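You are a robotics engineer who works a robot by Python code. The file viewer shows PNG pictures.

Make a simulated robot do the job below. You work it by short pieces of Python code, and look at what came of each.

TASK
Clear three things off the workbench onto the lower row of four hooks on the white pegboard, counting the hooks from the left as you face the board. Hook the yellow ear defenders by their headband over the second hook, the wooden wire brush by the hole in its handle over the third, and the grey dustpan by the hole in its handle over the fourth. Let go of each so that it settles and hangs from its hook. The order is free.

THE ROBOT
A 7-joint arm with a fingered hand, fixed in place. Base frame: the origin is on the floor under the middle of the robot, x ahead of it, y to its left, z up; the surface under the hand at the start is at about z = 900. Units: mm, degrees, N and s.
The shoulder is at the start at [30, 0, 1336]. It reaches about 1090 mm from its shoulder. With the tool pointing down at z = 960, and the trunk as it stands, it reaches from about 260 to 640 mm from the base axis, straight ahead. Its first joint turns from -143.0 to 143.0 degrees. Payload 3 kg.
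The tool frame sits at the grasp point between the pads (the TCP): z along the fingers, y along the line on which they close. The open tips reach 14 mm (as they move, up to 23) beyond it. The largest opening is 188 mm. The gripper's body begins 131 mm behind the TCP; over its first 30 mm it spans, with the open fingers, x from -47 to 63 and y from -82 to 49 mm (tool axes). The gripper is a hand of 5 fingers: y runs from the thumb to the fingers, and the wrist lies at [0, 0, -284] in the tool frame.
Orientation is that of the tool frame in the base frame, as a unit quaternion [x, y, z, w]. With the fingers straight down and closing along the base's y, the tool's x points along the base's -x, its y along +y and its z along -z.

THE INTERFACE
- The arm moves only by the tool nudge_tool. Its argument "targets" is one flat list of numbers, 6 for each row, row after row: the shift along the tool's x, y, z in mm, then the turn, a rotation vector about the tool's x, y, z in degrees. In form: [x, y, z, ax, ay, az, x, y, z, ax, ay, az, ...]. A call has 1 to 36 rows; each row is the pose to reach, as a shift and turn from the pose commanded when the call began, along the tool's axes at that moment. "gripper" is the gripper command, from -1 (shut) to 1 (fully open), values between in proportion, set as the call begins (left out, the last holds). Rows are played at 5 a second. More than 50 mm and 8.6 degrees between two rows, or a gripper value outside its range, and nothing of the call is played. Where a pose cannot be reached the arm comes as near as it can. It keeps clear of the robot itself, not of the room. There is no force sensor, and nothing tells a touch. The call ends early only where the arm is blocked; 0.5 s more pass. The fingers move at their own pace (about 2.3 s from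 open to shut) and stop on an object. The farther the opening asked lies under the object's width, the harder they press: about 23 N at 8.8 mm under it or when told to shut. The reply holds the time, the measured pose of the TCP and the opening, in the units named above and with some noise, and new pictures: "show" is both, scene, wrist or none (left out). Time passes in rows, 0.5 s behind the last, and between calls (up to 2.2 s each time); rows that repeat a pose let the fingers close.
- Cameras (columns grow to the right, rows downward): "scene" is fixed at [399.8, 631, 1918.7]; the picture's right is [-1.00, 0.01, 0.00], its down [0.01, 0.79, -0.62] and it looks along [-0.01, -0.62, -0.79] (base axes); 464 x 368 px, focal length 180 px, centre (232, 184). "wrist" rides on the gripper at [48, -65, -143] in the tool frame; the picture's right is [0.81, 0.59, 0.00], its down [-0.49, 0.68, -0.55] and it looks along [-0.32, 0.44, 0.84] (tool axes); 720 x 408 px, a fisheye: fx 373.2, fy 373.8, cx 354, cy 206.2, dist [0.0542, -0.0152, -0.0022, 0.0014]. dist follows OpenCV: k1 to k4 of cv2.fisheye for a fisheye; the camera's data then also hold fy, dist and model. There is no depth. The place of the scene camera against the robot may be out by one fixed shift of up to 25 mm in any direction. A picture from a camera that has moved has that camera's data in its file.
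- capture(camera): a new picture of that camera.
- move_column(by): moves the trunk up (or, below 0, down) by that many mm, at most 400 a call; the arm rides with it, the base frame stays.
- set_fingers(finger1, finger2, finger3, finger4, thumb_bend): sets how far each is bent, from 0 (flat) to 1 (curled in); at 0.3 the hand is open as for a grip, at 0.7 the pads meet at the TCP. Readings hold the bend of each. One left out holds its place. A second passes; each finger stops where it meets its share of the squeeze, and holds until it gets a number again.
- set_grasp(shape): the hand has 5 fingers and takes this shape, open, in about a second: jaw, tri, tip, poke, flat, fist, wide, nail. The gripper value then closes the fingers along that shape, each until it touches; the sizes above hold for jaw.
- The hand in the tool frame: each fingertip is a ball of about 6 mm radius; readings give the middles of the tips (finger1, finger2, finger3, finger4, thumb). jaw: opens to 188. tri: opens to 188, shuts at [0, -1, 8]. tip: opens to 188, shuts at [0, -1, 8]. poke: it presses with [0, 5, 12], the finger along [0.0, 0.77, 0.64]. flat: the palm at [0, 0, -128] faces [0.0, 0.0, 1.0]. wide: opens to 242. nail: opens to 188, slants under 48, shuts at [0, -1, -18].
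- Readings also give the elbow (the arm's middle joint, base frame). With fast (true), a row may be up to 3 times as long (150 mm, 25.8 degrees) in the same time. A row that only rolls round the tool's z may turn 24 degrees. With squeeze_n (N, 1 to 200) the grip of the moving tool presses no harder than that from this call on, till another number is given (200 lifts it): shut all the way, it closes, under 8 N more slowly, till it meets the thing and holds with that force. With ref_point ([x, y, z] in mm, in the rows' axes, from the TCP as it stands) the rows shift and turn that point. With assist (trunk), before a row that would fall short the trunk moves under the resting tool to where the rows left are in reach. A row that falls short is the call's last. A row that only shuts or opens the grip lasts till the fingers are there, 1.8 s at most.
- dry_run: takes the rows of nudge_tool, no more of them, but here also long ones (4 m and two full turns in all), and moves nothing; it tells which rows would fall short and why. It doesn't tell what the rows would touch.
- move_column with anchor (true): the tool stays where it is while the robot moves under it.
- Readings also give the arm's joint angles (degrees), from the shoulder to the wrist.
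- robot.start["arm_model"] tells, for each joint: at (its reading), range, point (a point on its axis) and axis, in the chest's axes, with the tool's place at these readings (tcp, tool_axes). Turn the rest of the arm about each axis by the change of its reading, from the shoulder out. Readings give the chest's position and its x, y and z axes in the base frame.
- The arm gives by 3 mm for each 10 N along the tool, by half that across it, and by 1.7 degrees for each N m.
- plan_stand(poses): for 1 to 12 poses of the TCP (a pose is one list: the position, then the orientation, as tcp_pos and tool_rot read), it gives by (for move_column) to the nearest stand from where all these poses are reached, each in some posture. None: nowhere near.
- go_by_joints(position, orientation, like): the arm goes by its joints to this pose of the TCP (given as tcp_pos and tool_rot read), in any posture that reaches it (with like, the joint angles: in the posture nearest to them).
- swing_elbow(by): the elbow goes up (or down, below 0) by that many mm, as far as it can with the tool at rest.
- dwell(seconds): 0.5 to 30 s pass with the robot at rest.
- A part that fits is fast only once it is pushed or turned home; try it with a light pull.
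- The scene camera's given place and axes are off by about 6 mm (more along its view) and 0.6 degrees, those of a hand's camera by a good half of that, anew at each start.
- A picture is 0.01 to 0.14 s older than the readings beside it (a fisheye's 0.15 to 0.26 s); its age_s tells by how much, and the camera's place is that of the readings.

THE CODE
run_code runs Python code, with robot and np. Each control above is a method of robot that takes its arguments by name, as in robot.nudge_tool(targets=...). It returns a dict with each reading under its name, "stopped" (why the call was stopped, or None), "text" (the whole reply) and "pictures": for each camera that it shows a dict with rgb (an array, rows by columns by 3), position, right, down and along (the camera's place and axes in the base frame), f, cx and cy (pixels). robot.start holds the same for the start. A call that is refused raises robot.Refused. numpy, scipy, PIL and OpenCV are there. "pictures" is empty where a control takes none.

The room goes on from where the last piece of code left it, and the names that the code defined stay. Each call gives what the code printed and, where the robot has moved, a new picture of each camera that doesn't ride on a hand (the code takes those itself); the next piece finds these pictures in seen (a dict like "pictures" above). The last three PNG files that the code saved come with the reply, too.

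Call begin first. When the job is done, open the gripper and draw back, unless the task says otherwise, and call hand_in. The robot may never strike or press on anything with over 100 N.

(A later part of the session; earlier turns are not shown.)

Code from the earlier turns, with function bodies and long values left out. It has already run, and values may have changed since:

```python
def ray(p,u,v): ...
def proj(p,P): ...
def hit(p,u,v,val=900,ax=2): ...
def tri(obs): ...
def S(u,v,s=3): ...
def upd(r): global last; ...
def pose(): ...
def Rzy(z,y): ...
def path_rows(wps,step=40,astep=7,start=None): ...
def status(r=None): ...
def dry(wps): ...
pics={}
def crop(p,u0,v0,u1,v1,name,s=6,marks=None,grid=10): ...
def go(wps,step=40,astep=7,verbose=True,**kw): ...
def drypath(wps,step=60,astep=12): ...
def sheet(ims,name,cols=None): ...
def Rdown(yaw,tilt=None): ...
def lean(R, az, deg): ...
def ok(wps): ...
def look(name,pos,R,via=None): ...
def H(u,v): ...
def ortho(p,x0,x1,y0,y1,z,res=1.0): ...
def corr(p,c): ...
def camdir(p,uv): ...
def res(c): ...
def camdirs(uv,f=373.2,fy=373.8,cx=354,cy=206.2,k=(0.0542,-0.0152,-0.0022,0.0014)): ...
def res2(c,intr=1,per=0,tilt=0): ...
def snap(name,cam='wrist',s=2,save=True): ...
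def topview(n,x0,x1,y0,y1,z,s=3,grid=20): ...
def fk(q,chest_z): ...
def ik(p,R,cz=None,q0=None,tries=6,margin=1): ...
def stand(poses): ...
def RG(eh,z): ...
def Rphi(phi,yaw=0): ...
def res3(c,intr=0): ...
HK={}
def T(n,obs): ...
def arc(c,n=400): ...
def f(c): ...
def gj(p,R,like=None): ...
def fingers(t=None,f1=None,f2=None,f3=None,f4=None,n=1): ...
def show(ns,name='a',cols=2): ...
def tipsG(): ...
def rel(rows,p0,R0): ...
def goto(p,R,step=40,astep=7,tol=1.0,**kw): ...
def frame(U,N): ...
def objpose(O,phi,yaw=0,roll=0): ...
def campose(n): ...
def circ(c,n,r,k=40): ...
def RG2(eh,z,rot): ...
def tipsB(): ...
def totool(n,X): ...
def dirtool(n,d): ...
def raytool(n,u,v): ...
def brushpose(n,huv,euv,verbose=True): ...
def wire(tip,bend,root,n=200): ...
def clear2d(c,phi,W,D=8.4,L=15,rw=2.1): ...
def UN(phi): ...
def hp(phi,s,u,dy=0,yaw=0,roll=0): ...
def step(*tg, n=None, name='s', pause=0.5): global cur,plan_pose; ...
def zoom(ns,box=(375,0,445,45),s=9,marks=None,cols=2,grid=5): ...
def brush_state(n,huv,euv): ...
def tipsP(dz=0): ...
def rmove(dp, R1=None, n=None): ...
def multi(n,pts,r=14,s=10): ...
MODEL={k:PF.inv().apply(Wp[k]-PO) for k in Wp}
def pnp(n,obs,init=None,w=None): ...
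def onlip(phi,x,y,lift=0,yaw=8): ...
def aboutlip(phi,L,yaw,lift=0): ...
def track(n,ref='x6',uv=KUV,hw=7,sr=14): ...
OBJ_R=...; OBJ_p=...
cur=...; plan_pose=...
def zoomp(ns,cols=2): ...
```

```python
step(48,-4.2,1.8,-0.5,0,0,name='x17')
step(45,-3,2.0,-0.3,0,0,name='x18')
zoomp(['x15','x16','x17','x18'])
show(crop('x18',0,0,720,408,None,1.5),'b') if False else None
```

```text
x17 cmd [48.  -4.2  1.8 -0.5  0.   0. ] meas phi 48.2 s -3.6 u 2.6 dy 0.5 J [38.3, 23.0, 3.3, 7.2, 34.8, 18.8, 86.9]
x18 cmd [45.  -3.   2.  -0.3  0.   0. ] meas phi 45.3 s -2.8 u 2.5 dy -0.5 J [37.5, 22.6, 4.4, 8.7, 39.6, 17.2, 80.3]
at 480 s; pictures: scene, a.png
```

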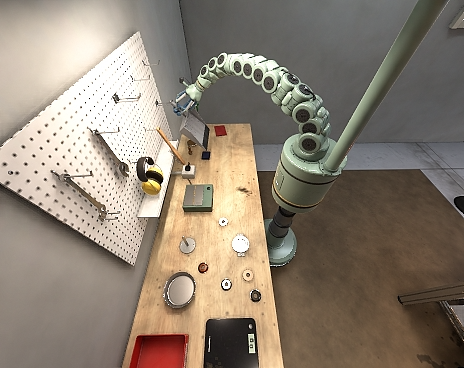

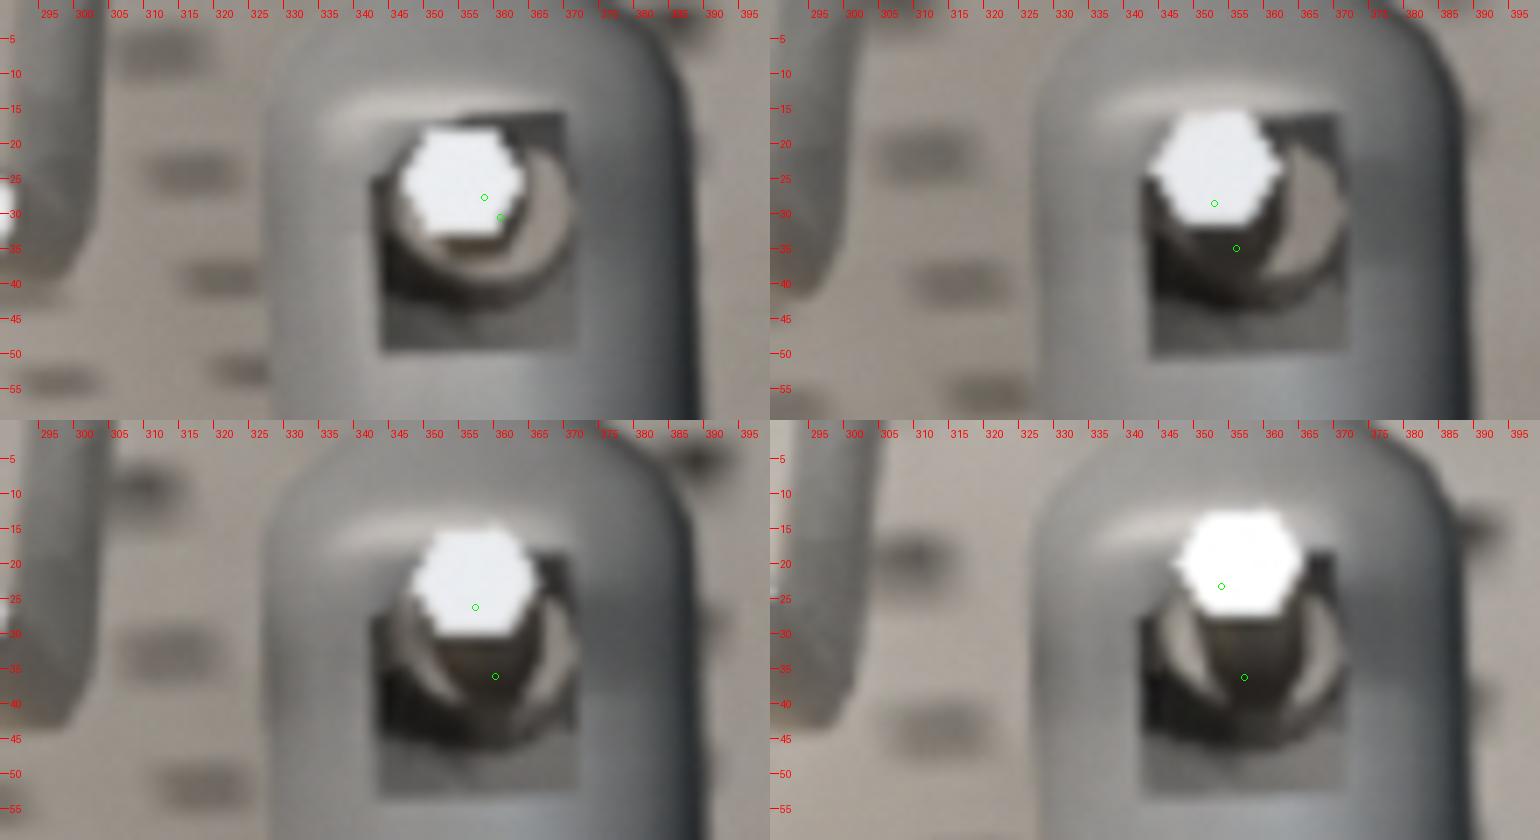

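```python
step(42,-2.2,1.2,-0.3,0,0,name='x19')
step(38,-1.0,1.2,-0.3,0,-2,name='x20')
zoomp(['x17','x18','x19','x20'])
sheet([crop('x20',0,0,720,408,None,2)],'b',1)
```

```text
x19 cmd [42.  -2.2  1.2 -0.3  0.   0. ] meas phi 42.2 s -2.4 u 2.9 dy -0.8 J [36.0, 22.3, 6.0, 9.9, 44.5, 16.0, 73.4]
x20 cmd [38.  -1.   1.2 -0.3  0.  -2. ] meas phi 38.3 s -1.7 u 2.8 dy 1.2 J [33.3, 22.4, 8.7, 10.7, 50.5, 15.3, 62.5]
at 483 s; pictures: scene, a.png, b.png
```

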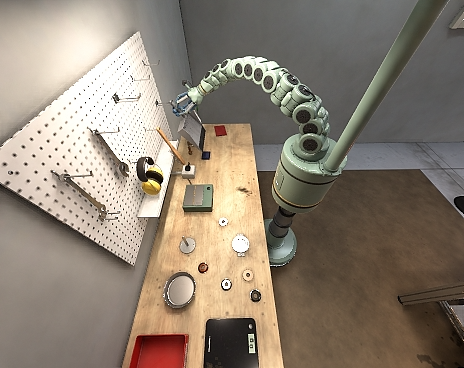

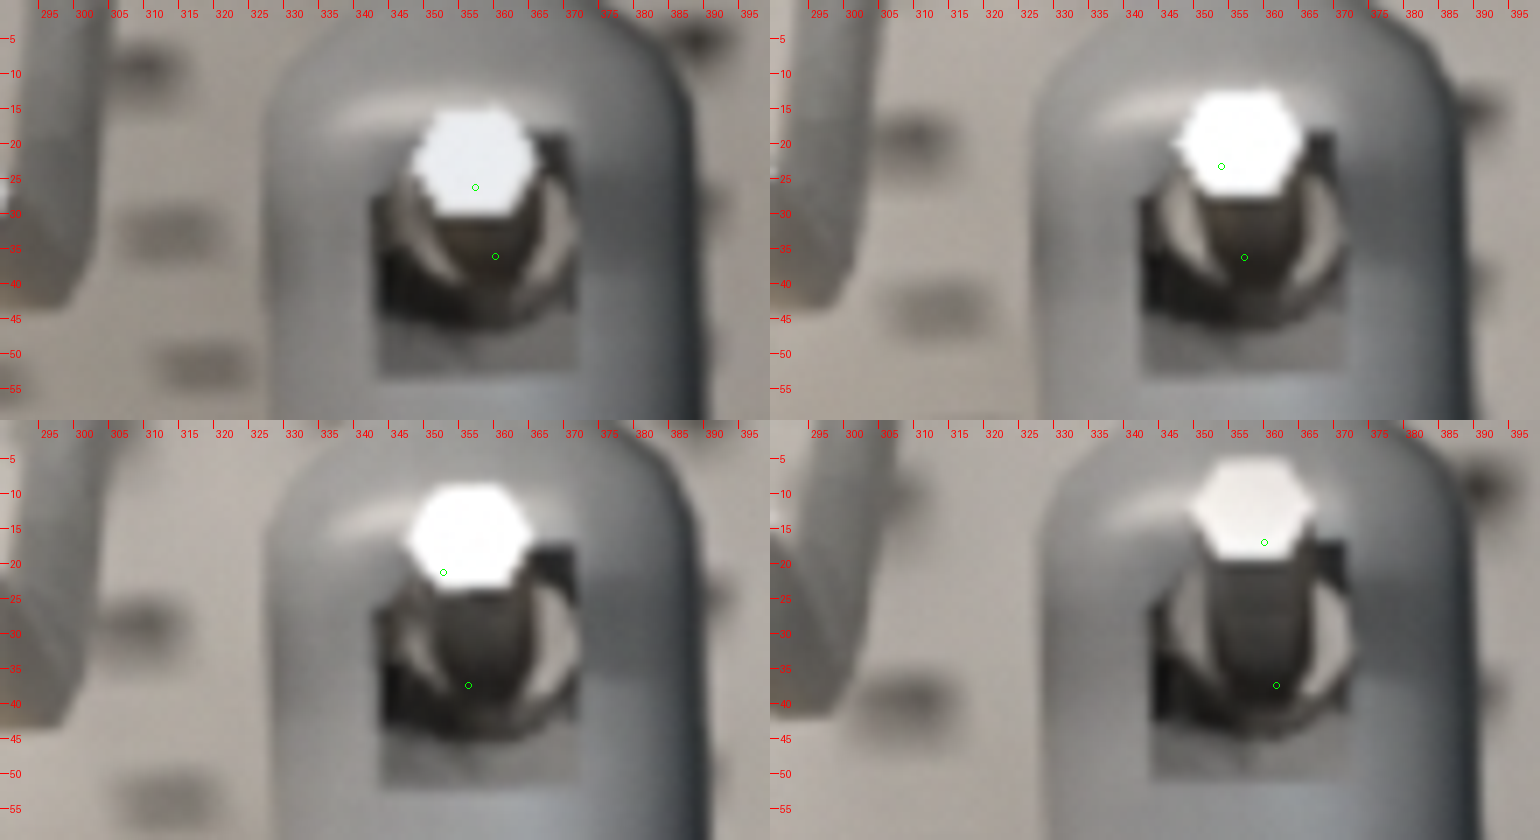

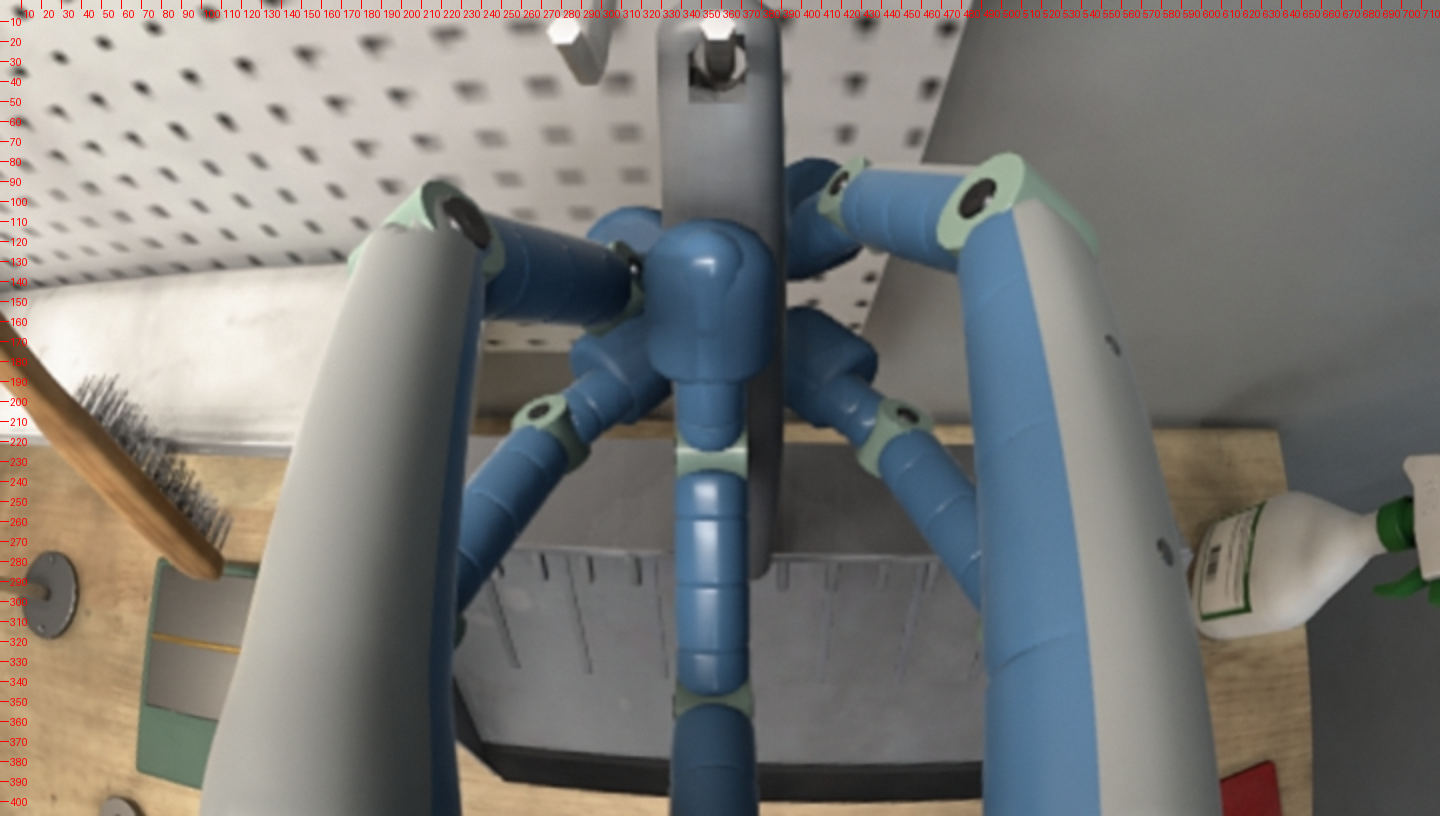

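```python
step(35,0,1.2,-0.3,0,-4.5,name='x21')
step(32,1.0,1.2,-0.3,0,-7,name='x22')
zoomp(['x19','x20','x21','x22'])
sheet([crop('x22',0,0,720,408,None,2)],'b',1)
```

```text
x21 cmd [35.   0.   1.2 -0.3  0.  -4.5] meas phi 35.3 s -0.6 u 1.9 dy 1.1 J [30.8, 22.8, 11.1, 10.8, 54.8, 15.3, 53.8]
x22 cmd [32.   1.   1.2 -0.3  0.  -7. ] meas phi 32.2 s -0.2 u 3.1 dy 1.4 J [27.7, 23.3, 13.9, 10.7, 58.9, 15.5, 45.2]
at 485 s; pictures: scene, a.png, b.png
```

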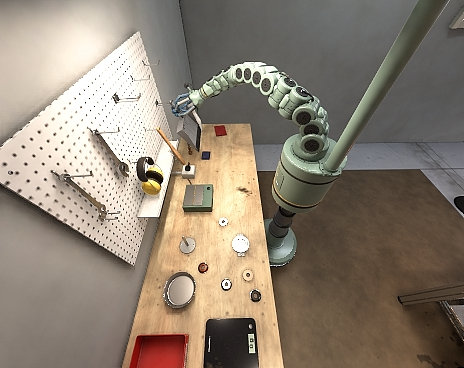

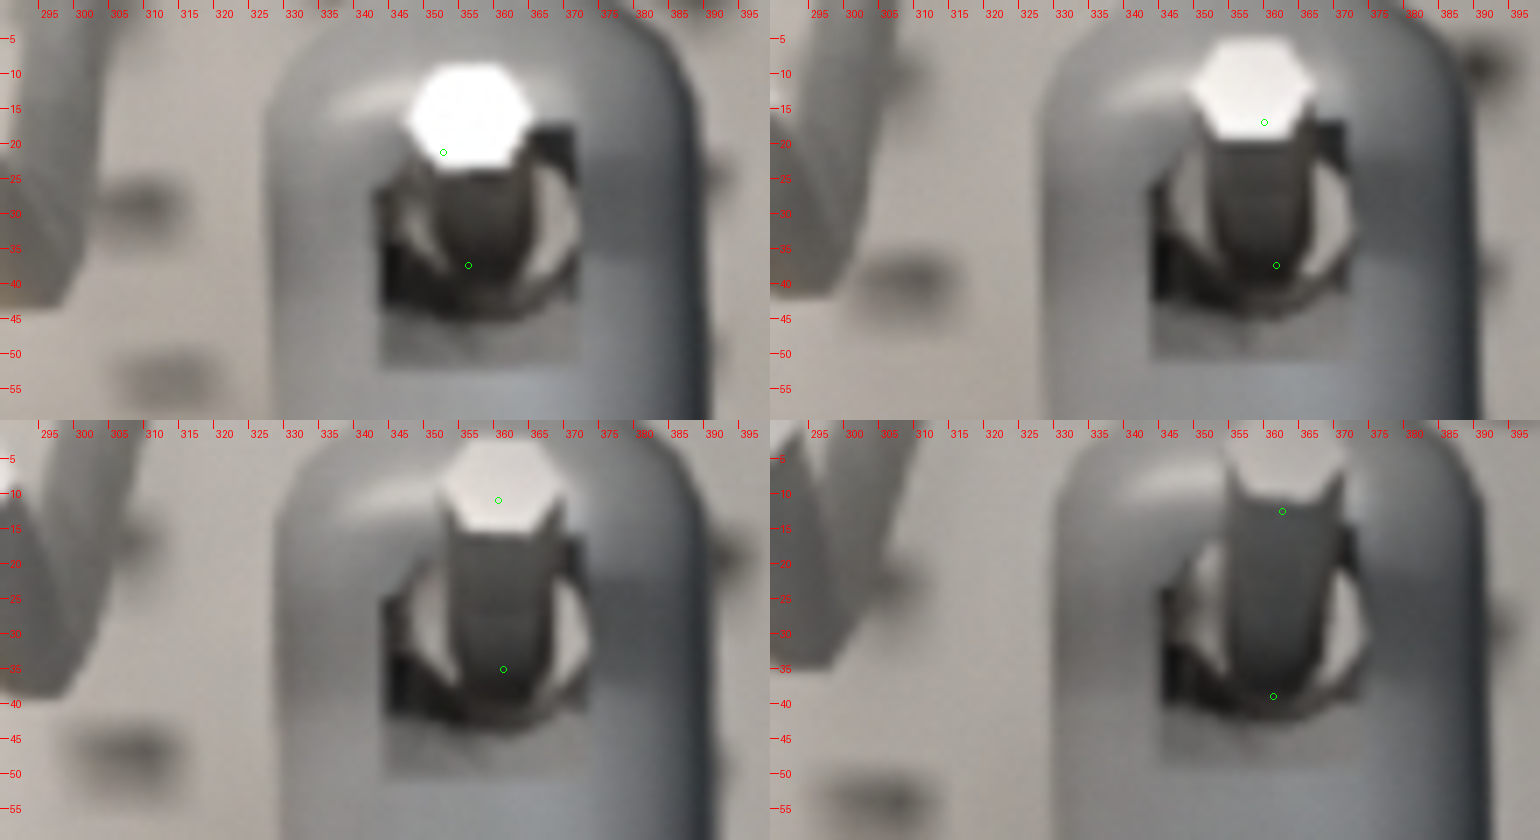

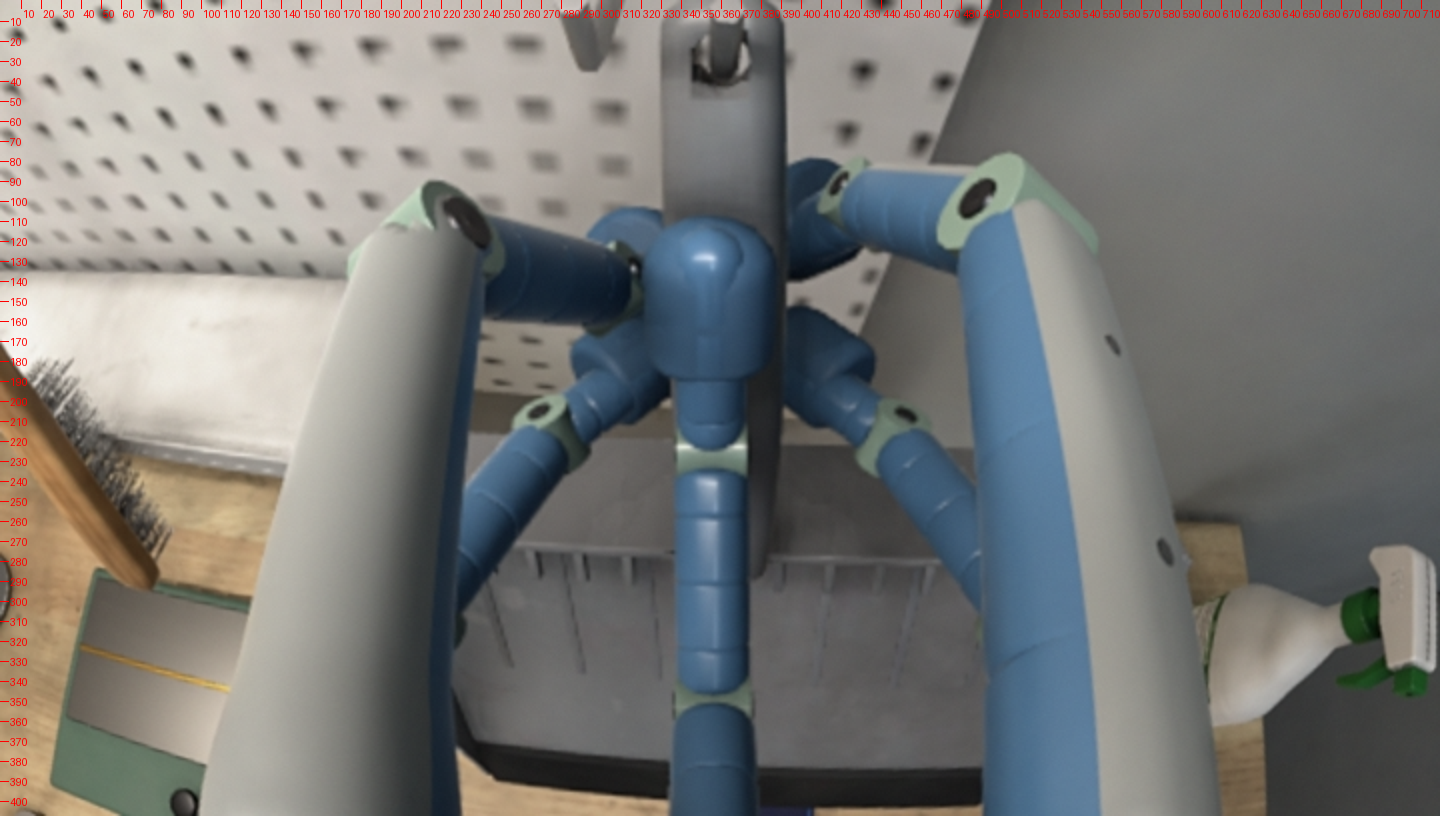

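```python
step(28,2.6,1.4,-0.8,0,-7,name='x23')
step(24,4.5,1.3,-0.8,0,-7,name='x24')
zoomp(['x21','x22','x23','x24'])
sheet([crop('x24',0,0,720,408,None,2)],'b',1)
```

```text
x23 cmd [28.   2.6  1.4 -0.8  0.  -7. ] meas phi 28.1 s 0.7 u 2.0 dy 0.4 J [23.6, 24.0, 17.3, 10.4, 64.5, 16.1, 38.1]
x24 cmd [24.   4.5  1.3 -0.8  0.  -7. ] meas phi 24.3 s 3.3 u 1.9 dy 0.1 J [19.7, 25.0, 20.3, 9.9, 70.0, 17.0, 32.8]
at 488 s; pictures: scene, a.png, b.png
```

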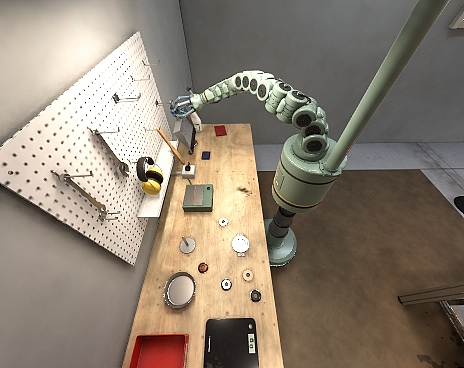

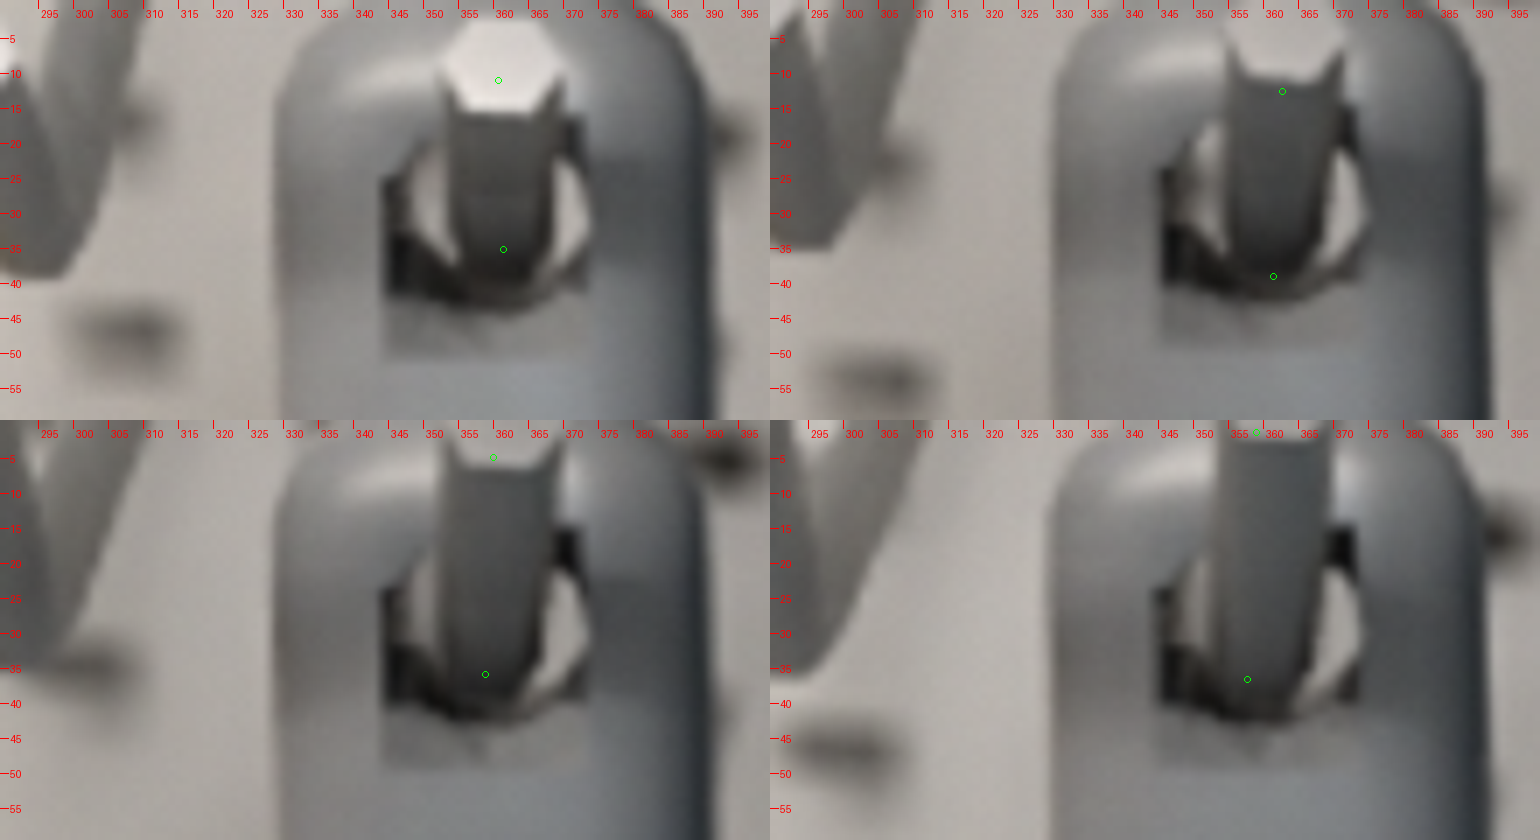

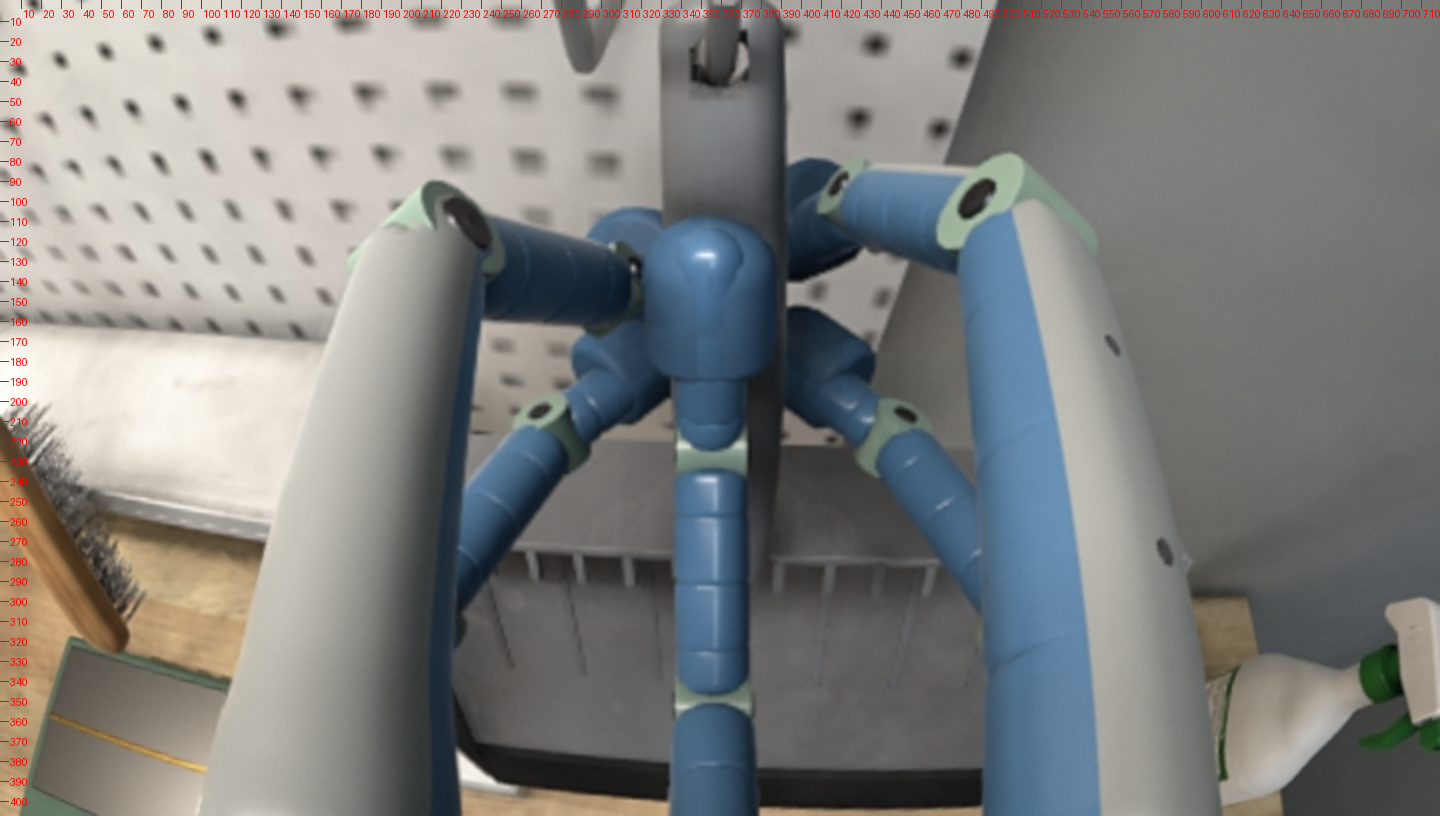

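```python
step(20,7.5,1.7,-0.8,0,-7,name='x25')
step(16,12,2.1,-0.8,0,-7,name='x26')
zoomp(['x23','x24','x25','x26'])
sheet([crop('x26',0,0,720,408,None,2)],'b',1)
```

```text
x25 cmd [20.   7.5  1.7 -0.8  0.  -7. ] meas phi 20.2 s 6.5 u 2.1 dy 0.4 J [16.0, 26.5, 22.7, 8.9, 76.8, 18.2, 28.8]
x26 cmd [16.  12.   2.1 -0.8  0.  -7. ] meas phi 16.6 s 11.7 u 3.5 dy 1.2 J [13.9, 28.1, 23.6, 7.8, 83.2, 19.3, 26.9]
at 492 s; pictures: scene, a.png, b.png
```

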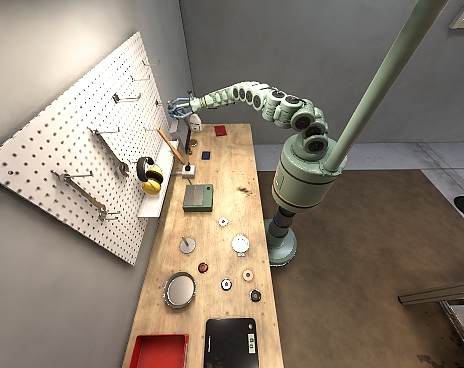

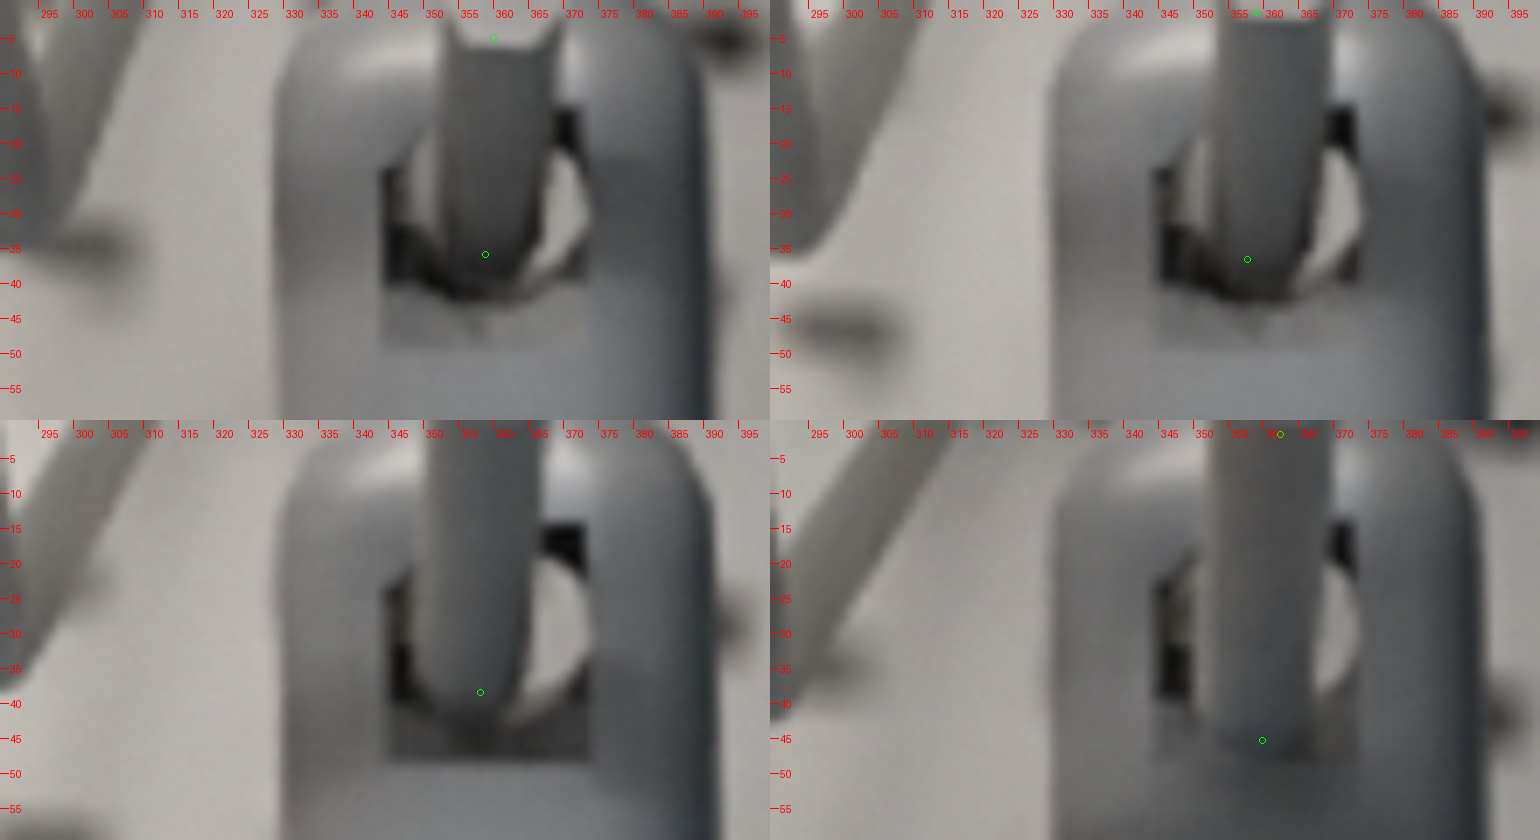

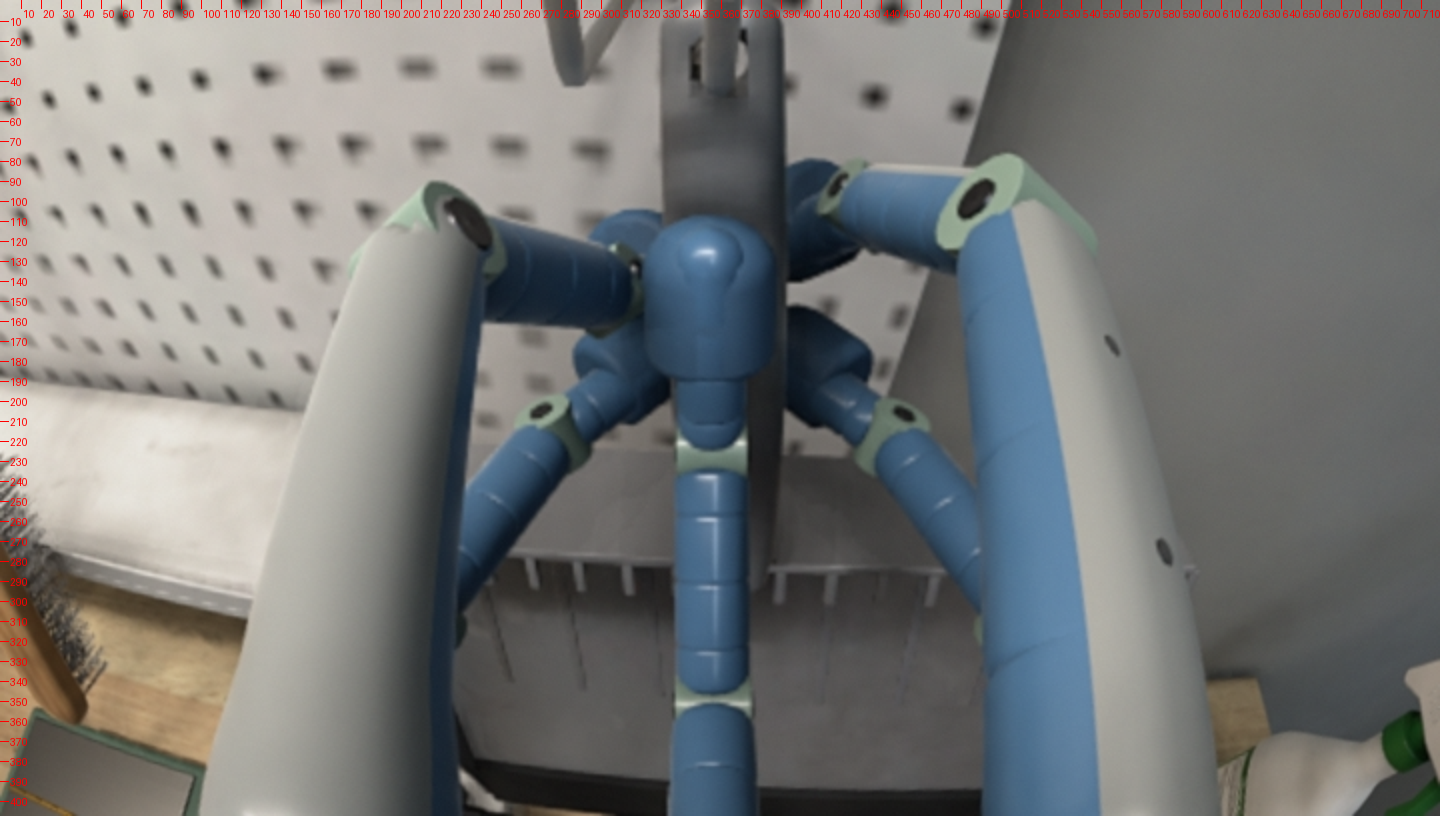

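```python
print(MODEL)
sheet([crop(n,150,210,550,408,None,2,grid=20) for n in ['x20','x22','x23','x24','x25','x26']],'a',2)
p=robot.capture(camera='scene')['pictures']['scene']
crop(p,130,80,240,190,'b',9,grid=10)
```

```text
{'hole': array([ 0. ,  0. , -5.8]), 'cornerR': array([ 4.8,  3.9, -5.8]), 'inL': array([-114.2, -120.2,    7.7]), 'inR': array([-114.2,  120.5,    7.7]), 'band': array([-285.6, -120.1,   50.2]), 'botL': array([-111.7, -119.7,   53.2]), 'lipL': array([-327. , -120.8,   52.7]), 'sqL': array([-5.6, -4.5, -7.4]), 'sqR': array([-5.6,  4.5, -7.4]), 'tL': array([-127. ,  -50.5,    8.7]), 'tR': array([-127. ,   38.2,    8.7])}
at 492 s; pictures: a.png, b.png
```

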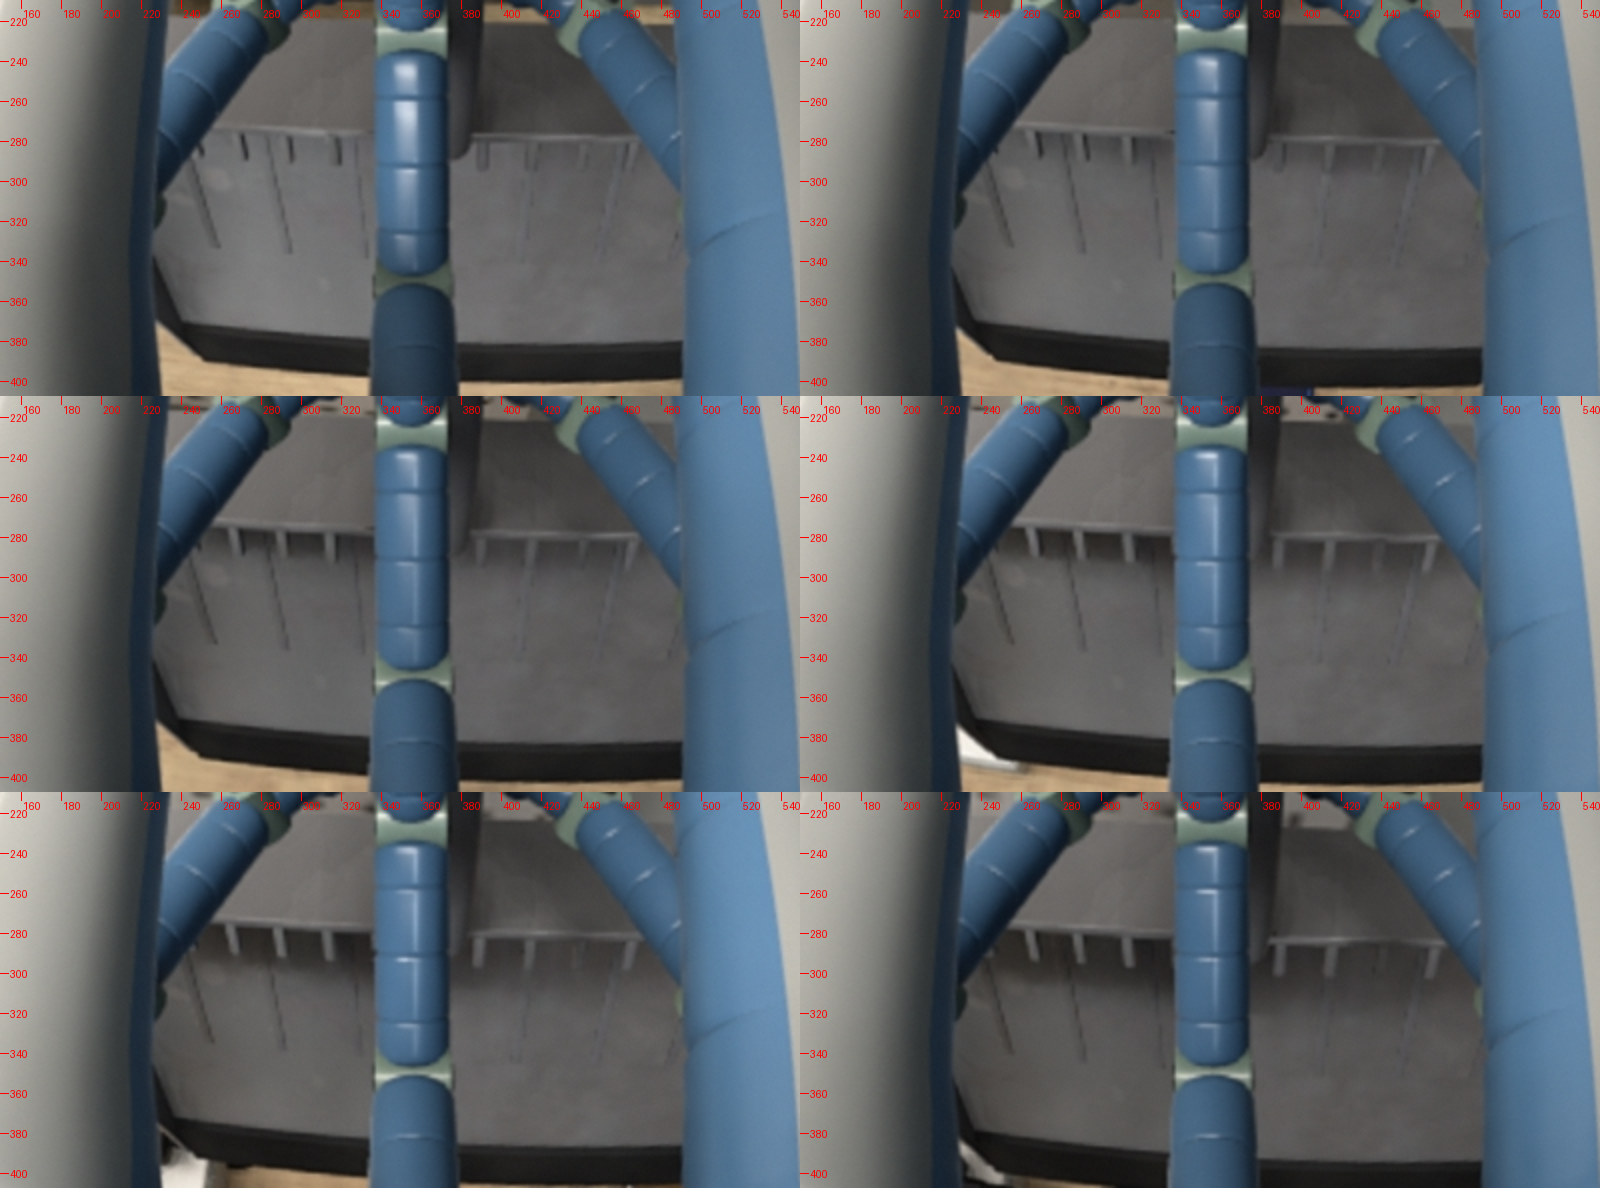

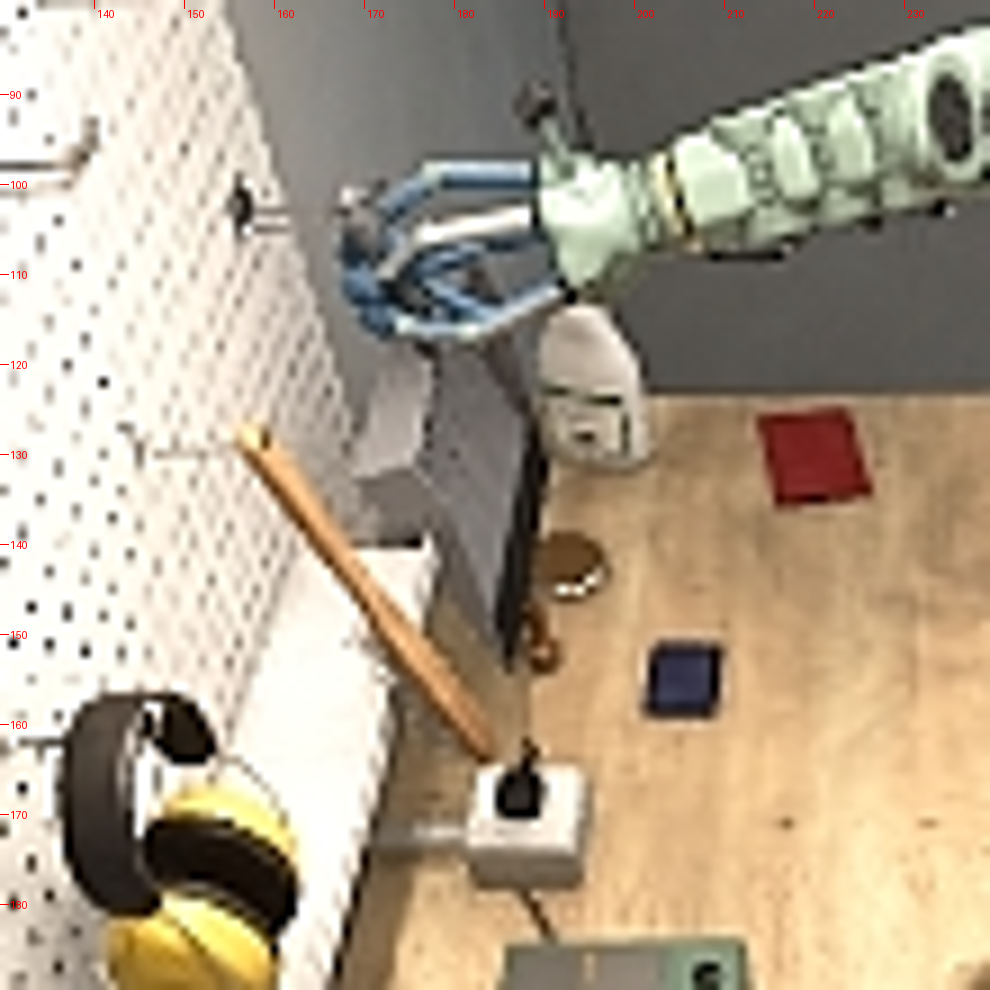

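```python
p_,Ro_=pnp('x26',dict(sqL=(344.5,48.5),sqR=(374,48.5),tL=(289,295.5),tR=(415,301.5),band=(238,379.5)))
t,R=campose('x26')
for q in ([-114,-122,7],[-114,-122,54],[-190,-122,54],[-200,-122,54],[-210,-122,54],[-200,-122,28],[-327,-122,53],[-114,122,54],[-327,122,53]):
    print(q,np.round(t+R.apply(p_+Ro_.apply(q)),1))
Rw=R*Ro_; print(Rw.as_matrix())
p_,Ro_=pnp('x24',dict(sqL=(344.5,49.5),sqR=(374,49.5),tL=(289,290.5),tR=(414,295),band=(237.5,370.5),lipL=(248.5,389.5)))
```

```text
x26 hole(tool) [ 35.6 -43.7   7.1] rot vs grasp [-10.3  -0.8   1.1] hole(world) [ 776.1 -399.3 1370.3] phi 24.9 lip z [1036.7 1068.7] res [  2.1   4.1  -3.6   4.5 -16.5 -12.9  17.2   0.1   0.8   3.2]
[-114, -122, 7] [ 747.8 -289.  1248. ]
[-114, -122, 54] [ 790.3 -296.  1229.2]
[-190, -122, 54] [ 758.8 -301.9 1160.3]
[-200, -122, 54] [ 754.7 -302.7 1151.2]
[-210, -122, 54] [ 750.6 -303.5 1142.2]
[-200, -122, 28] [ 731.2 -298.8 1161.6]
[-327, -122, 53] [ 701.2 -312.5 1036.5]
[-114, 122, 54] [ 765.  -536.5 1261.5]
[-327, 122, 53] [ 675.9 -553.  1068.7]
[[ 0.4 -0.1  0.9]
 [ 0.1 -1.  -0.1]
 [ 0.9  0.1 -0.4]]
x24 hole(tool) [ 35.9 -44.6   2.7] rot vs grasp [-8.4  3.   1.1] hole(world) [ 762.1 -400.3 1370.4] phi 28.8 lip z [1044.5 1074. ] res [  1.8   4.   -3.1   4.5 -16.4 -12.2  17.1  -0.8   1.7   0.3  -1.1   3.3]
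at 492 s; pictures: none, as the robot has not moved
```

```python
ims=[]
for n in ['x16','x26']:
    t,R=campose(n)
    X=[t+R.apply(OBJ_p+OBJ_R.apply(MODEL[k])) for k in ['sqL','sqR','tL','tR','band','lipL']]
    print(n,np.round(proj(pics[n],np.array(X)),1).tolist())
    ims.append(crop(n,210,250,500,408,None,5,marks=X,grid=10))
sheet(ims,'a',1)
```

```text
x16 [[343.6, 50.0], [372.6, 49.1], [271.8, 294.4], [441.7, 294.2], [240.7, 379.7], [251.1, 399.2]]
x26 [[343.6, 50.0], [372.6, 49.1], [271.8, 294.4], [441.7, 294.2], [240.7, 379.7], [251.1, 399.2]]
at 492 s; pictures: a.png
```

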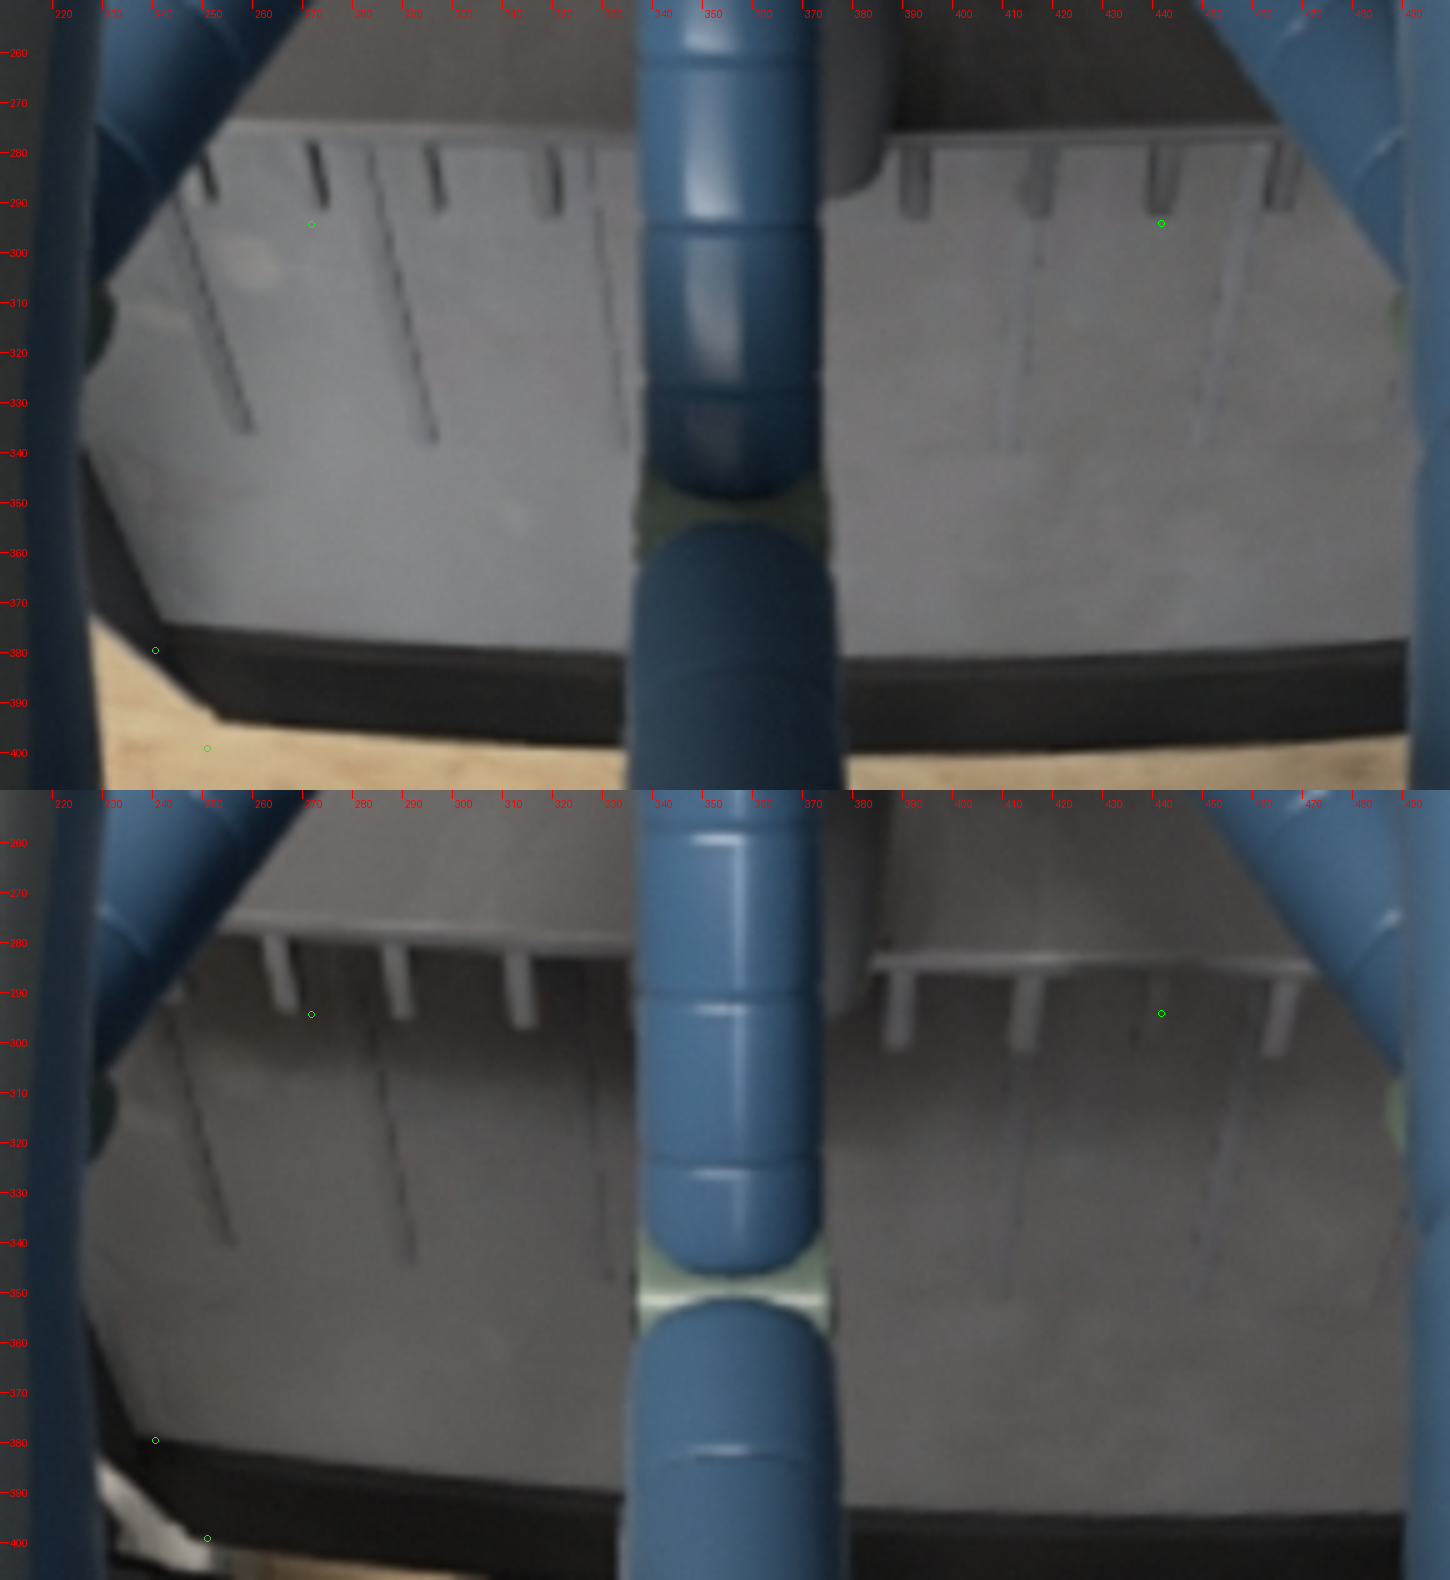

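```python
p_,Ro_=pnp('x16',dict(sqL=(343.6,50.5),sqR=(372.6,50),tL=(273,291.5),tR=(441.5,292.5),band=(242,374),lipL=(253,393.5)))
p_,Ro_=pnp('x26',dict(sqL=(344.5,48.5),sqR=(374,48.5),tL=(267,294),tR=(439.5,302.5),band=(237.5,379.5)))
t,R=campose('x26')
for q in ([-114,-122,7],[-114,-122,54],[-190,-122,54],[-200,-122,54],[-210,-122,54],[-200,-122,28],[-327,-122,53],[-114,122,54],[-327,122,53]):
    print(q,np.round(t+R.apply(p_+Ro_.apply(q)),1))
Rw=R*Ro_; print(np.round(Rw.as_matrix()*100,1))
```

```text
x16 hole(tool) [ 37.9 -49.6 -17.6] rot vs grasp [-3.   8.2 -1.5] hole(world) [ 739.6 -400.5 1389.8] phi 50.3 lip z [1139.7 1141.3] res [-0.   0.2  0.  -0.1 -0.2 -0.2  0.2 -0.   0.4  0.2 -0.3 -0.1]
x26 hole(tool) [ 38.7 -49.5 -17.9] rot vs grasp [-5.   6.  -0.1] hole(world) [ 753.7 -398.9 1383.3] phi 18.6 lip z [1044.5 1070.8] res [-0.  -0.  -0.4 -0.1  1.   0.1  0.2  0.1 -0.8 -0.2]
[-114, -122, 7] [ 727.4 -289.4 1259.9]
[-114, -122, 54] [ 772.2 -291.5 1245.8]
[-190, -122, 54] [ 749.1 -299.1 1173.8]
[-200, -122, 54] [ 746.1 -300.1 1164.3]
[-210, -122, 54] [ 743.  -301.1 1154.8]
[-200, -122, 28] [ 721.3 -298.9 1172.1]
[-327, -122, 53] [ 706.5 -312.7 1044.3]
[-114, 122, 54] [ 768.9 -534.1 1272.4]
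[-327, 122, 53] [ 703.3 -555.3 1070.9]
[[ 30.4  -1.3  95.3]
 [ 10.  -99.4  -4.6]
 [ 94.8  10.9 -30.1]]
at 492 s; pictures: none, as the robot has not moved
```

```python
step(13,16,1.8,-0.8,0,-7,name='x27')
step(10,20,1.2,-0.8,0,-7,name='x28')
zoomp(['x25','x26','x27','x28'])
sheet([crop(n,210,250,500,408,None,5,grid=10) for n in ['x27','x28']],'b',1)
sheet([crop('x28',0,0,720,408,None,2,grid=20)],'c',1)
```

```text
x27 cmd [13.  16.   1.8 -0.8  0.  -7. ] meas phi 13.6 s 15.9 u 1.8 dy 0.6 J [12.4, 29.5, 24.1, 7.1, 89.5, 19.9, 25.2]
x28 cmd [10.  20.   1.2 -0.8  0.  -7. ] meas phi 10.6 s 19.1 u 1.0 dy 1.5 J [12.1, 31.1, 23.8, 6.1, 95.6, 20.6, 24.3]
at 495 s; pictures: scene, a.png, b.png, c.png
```

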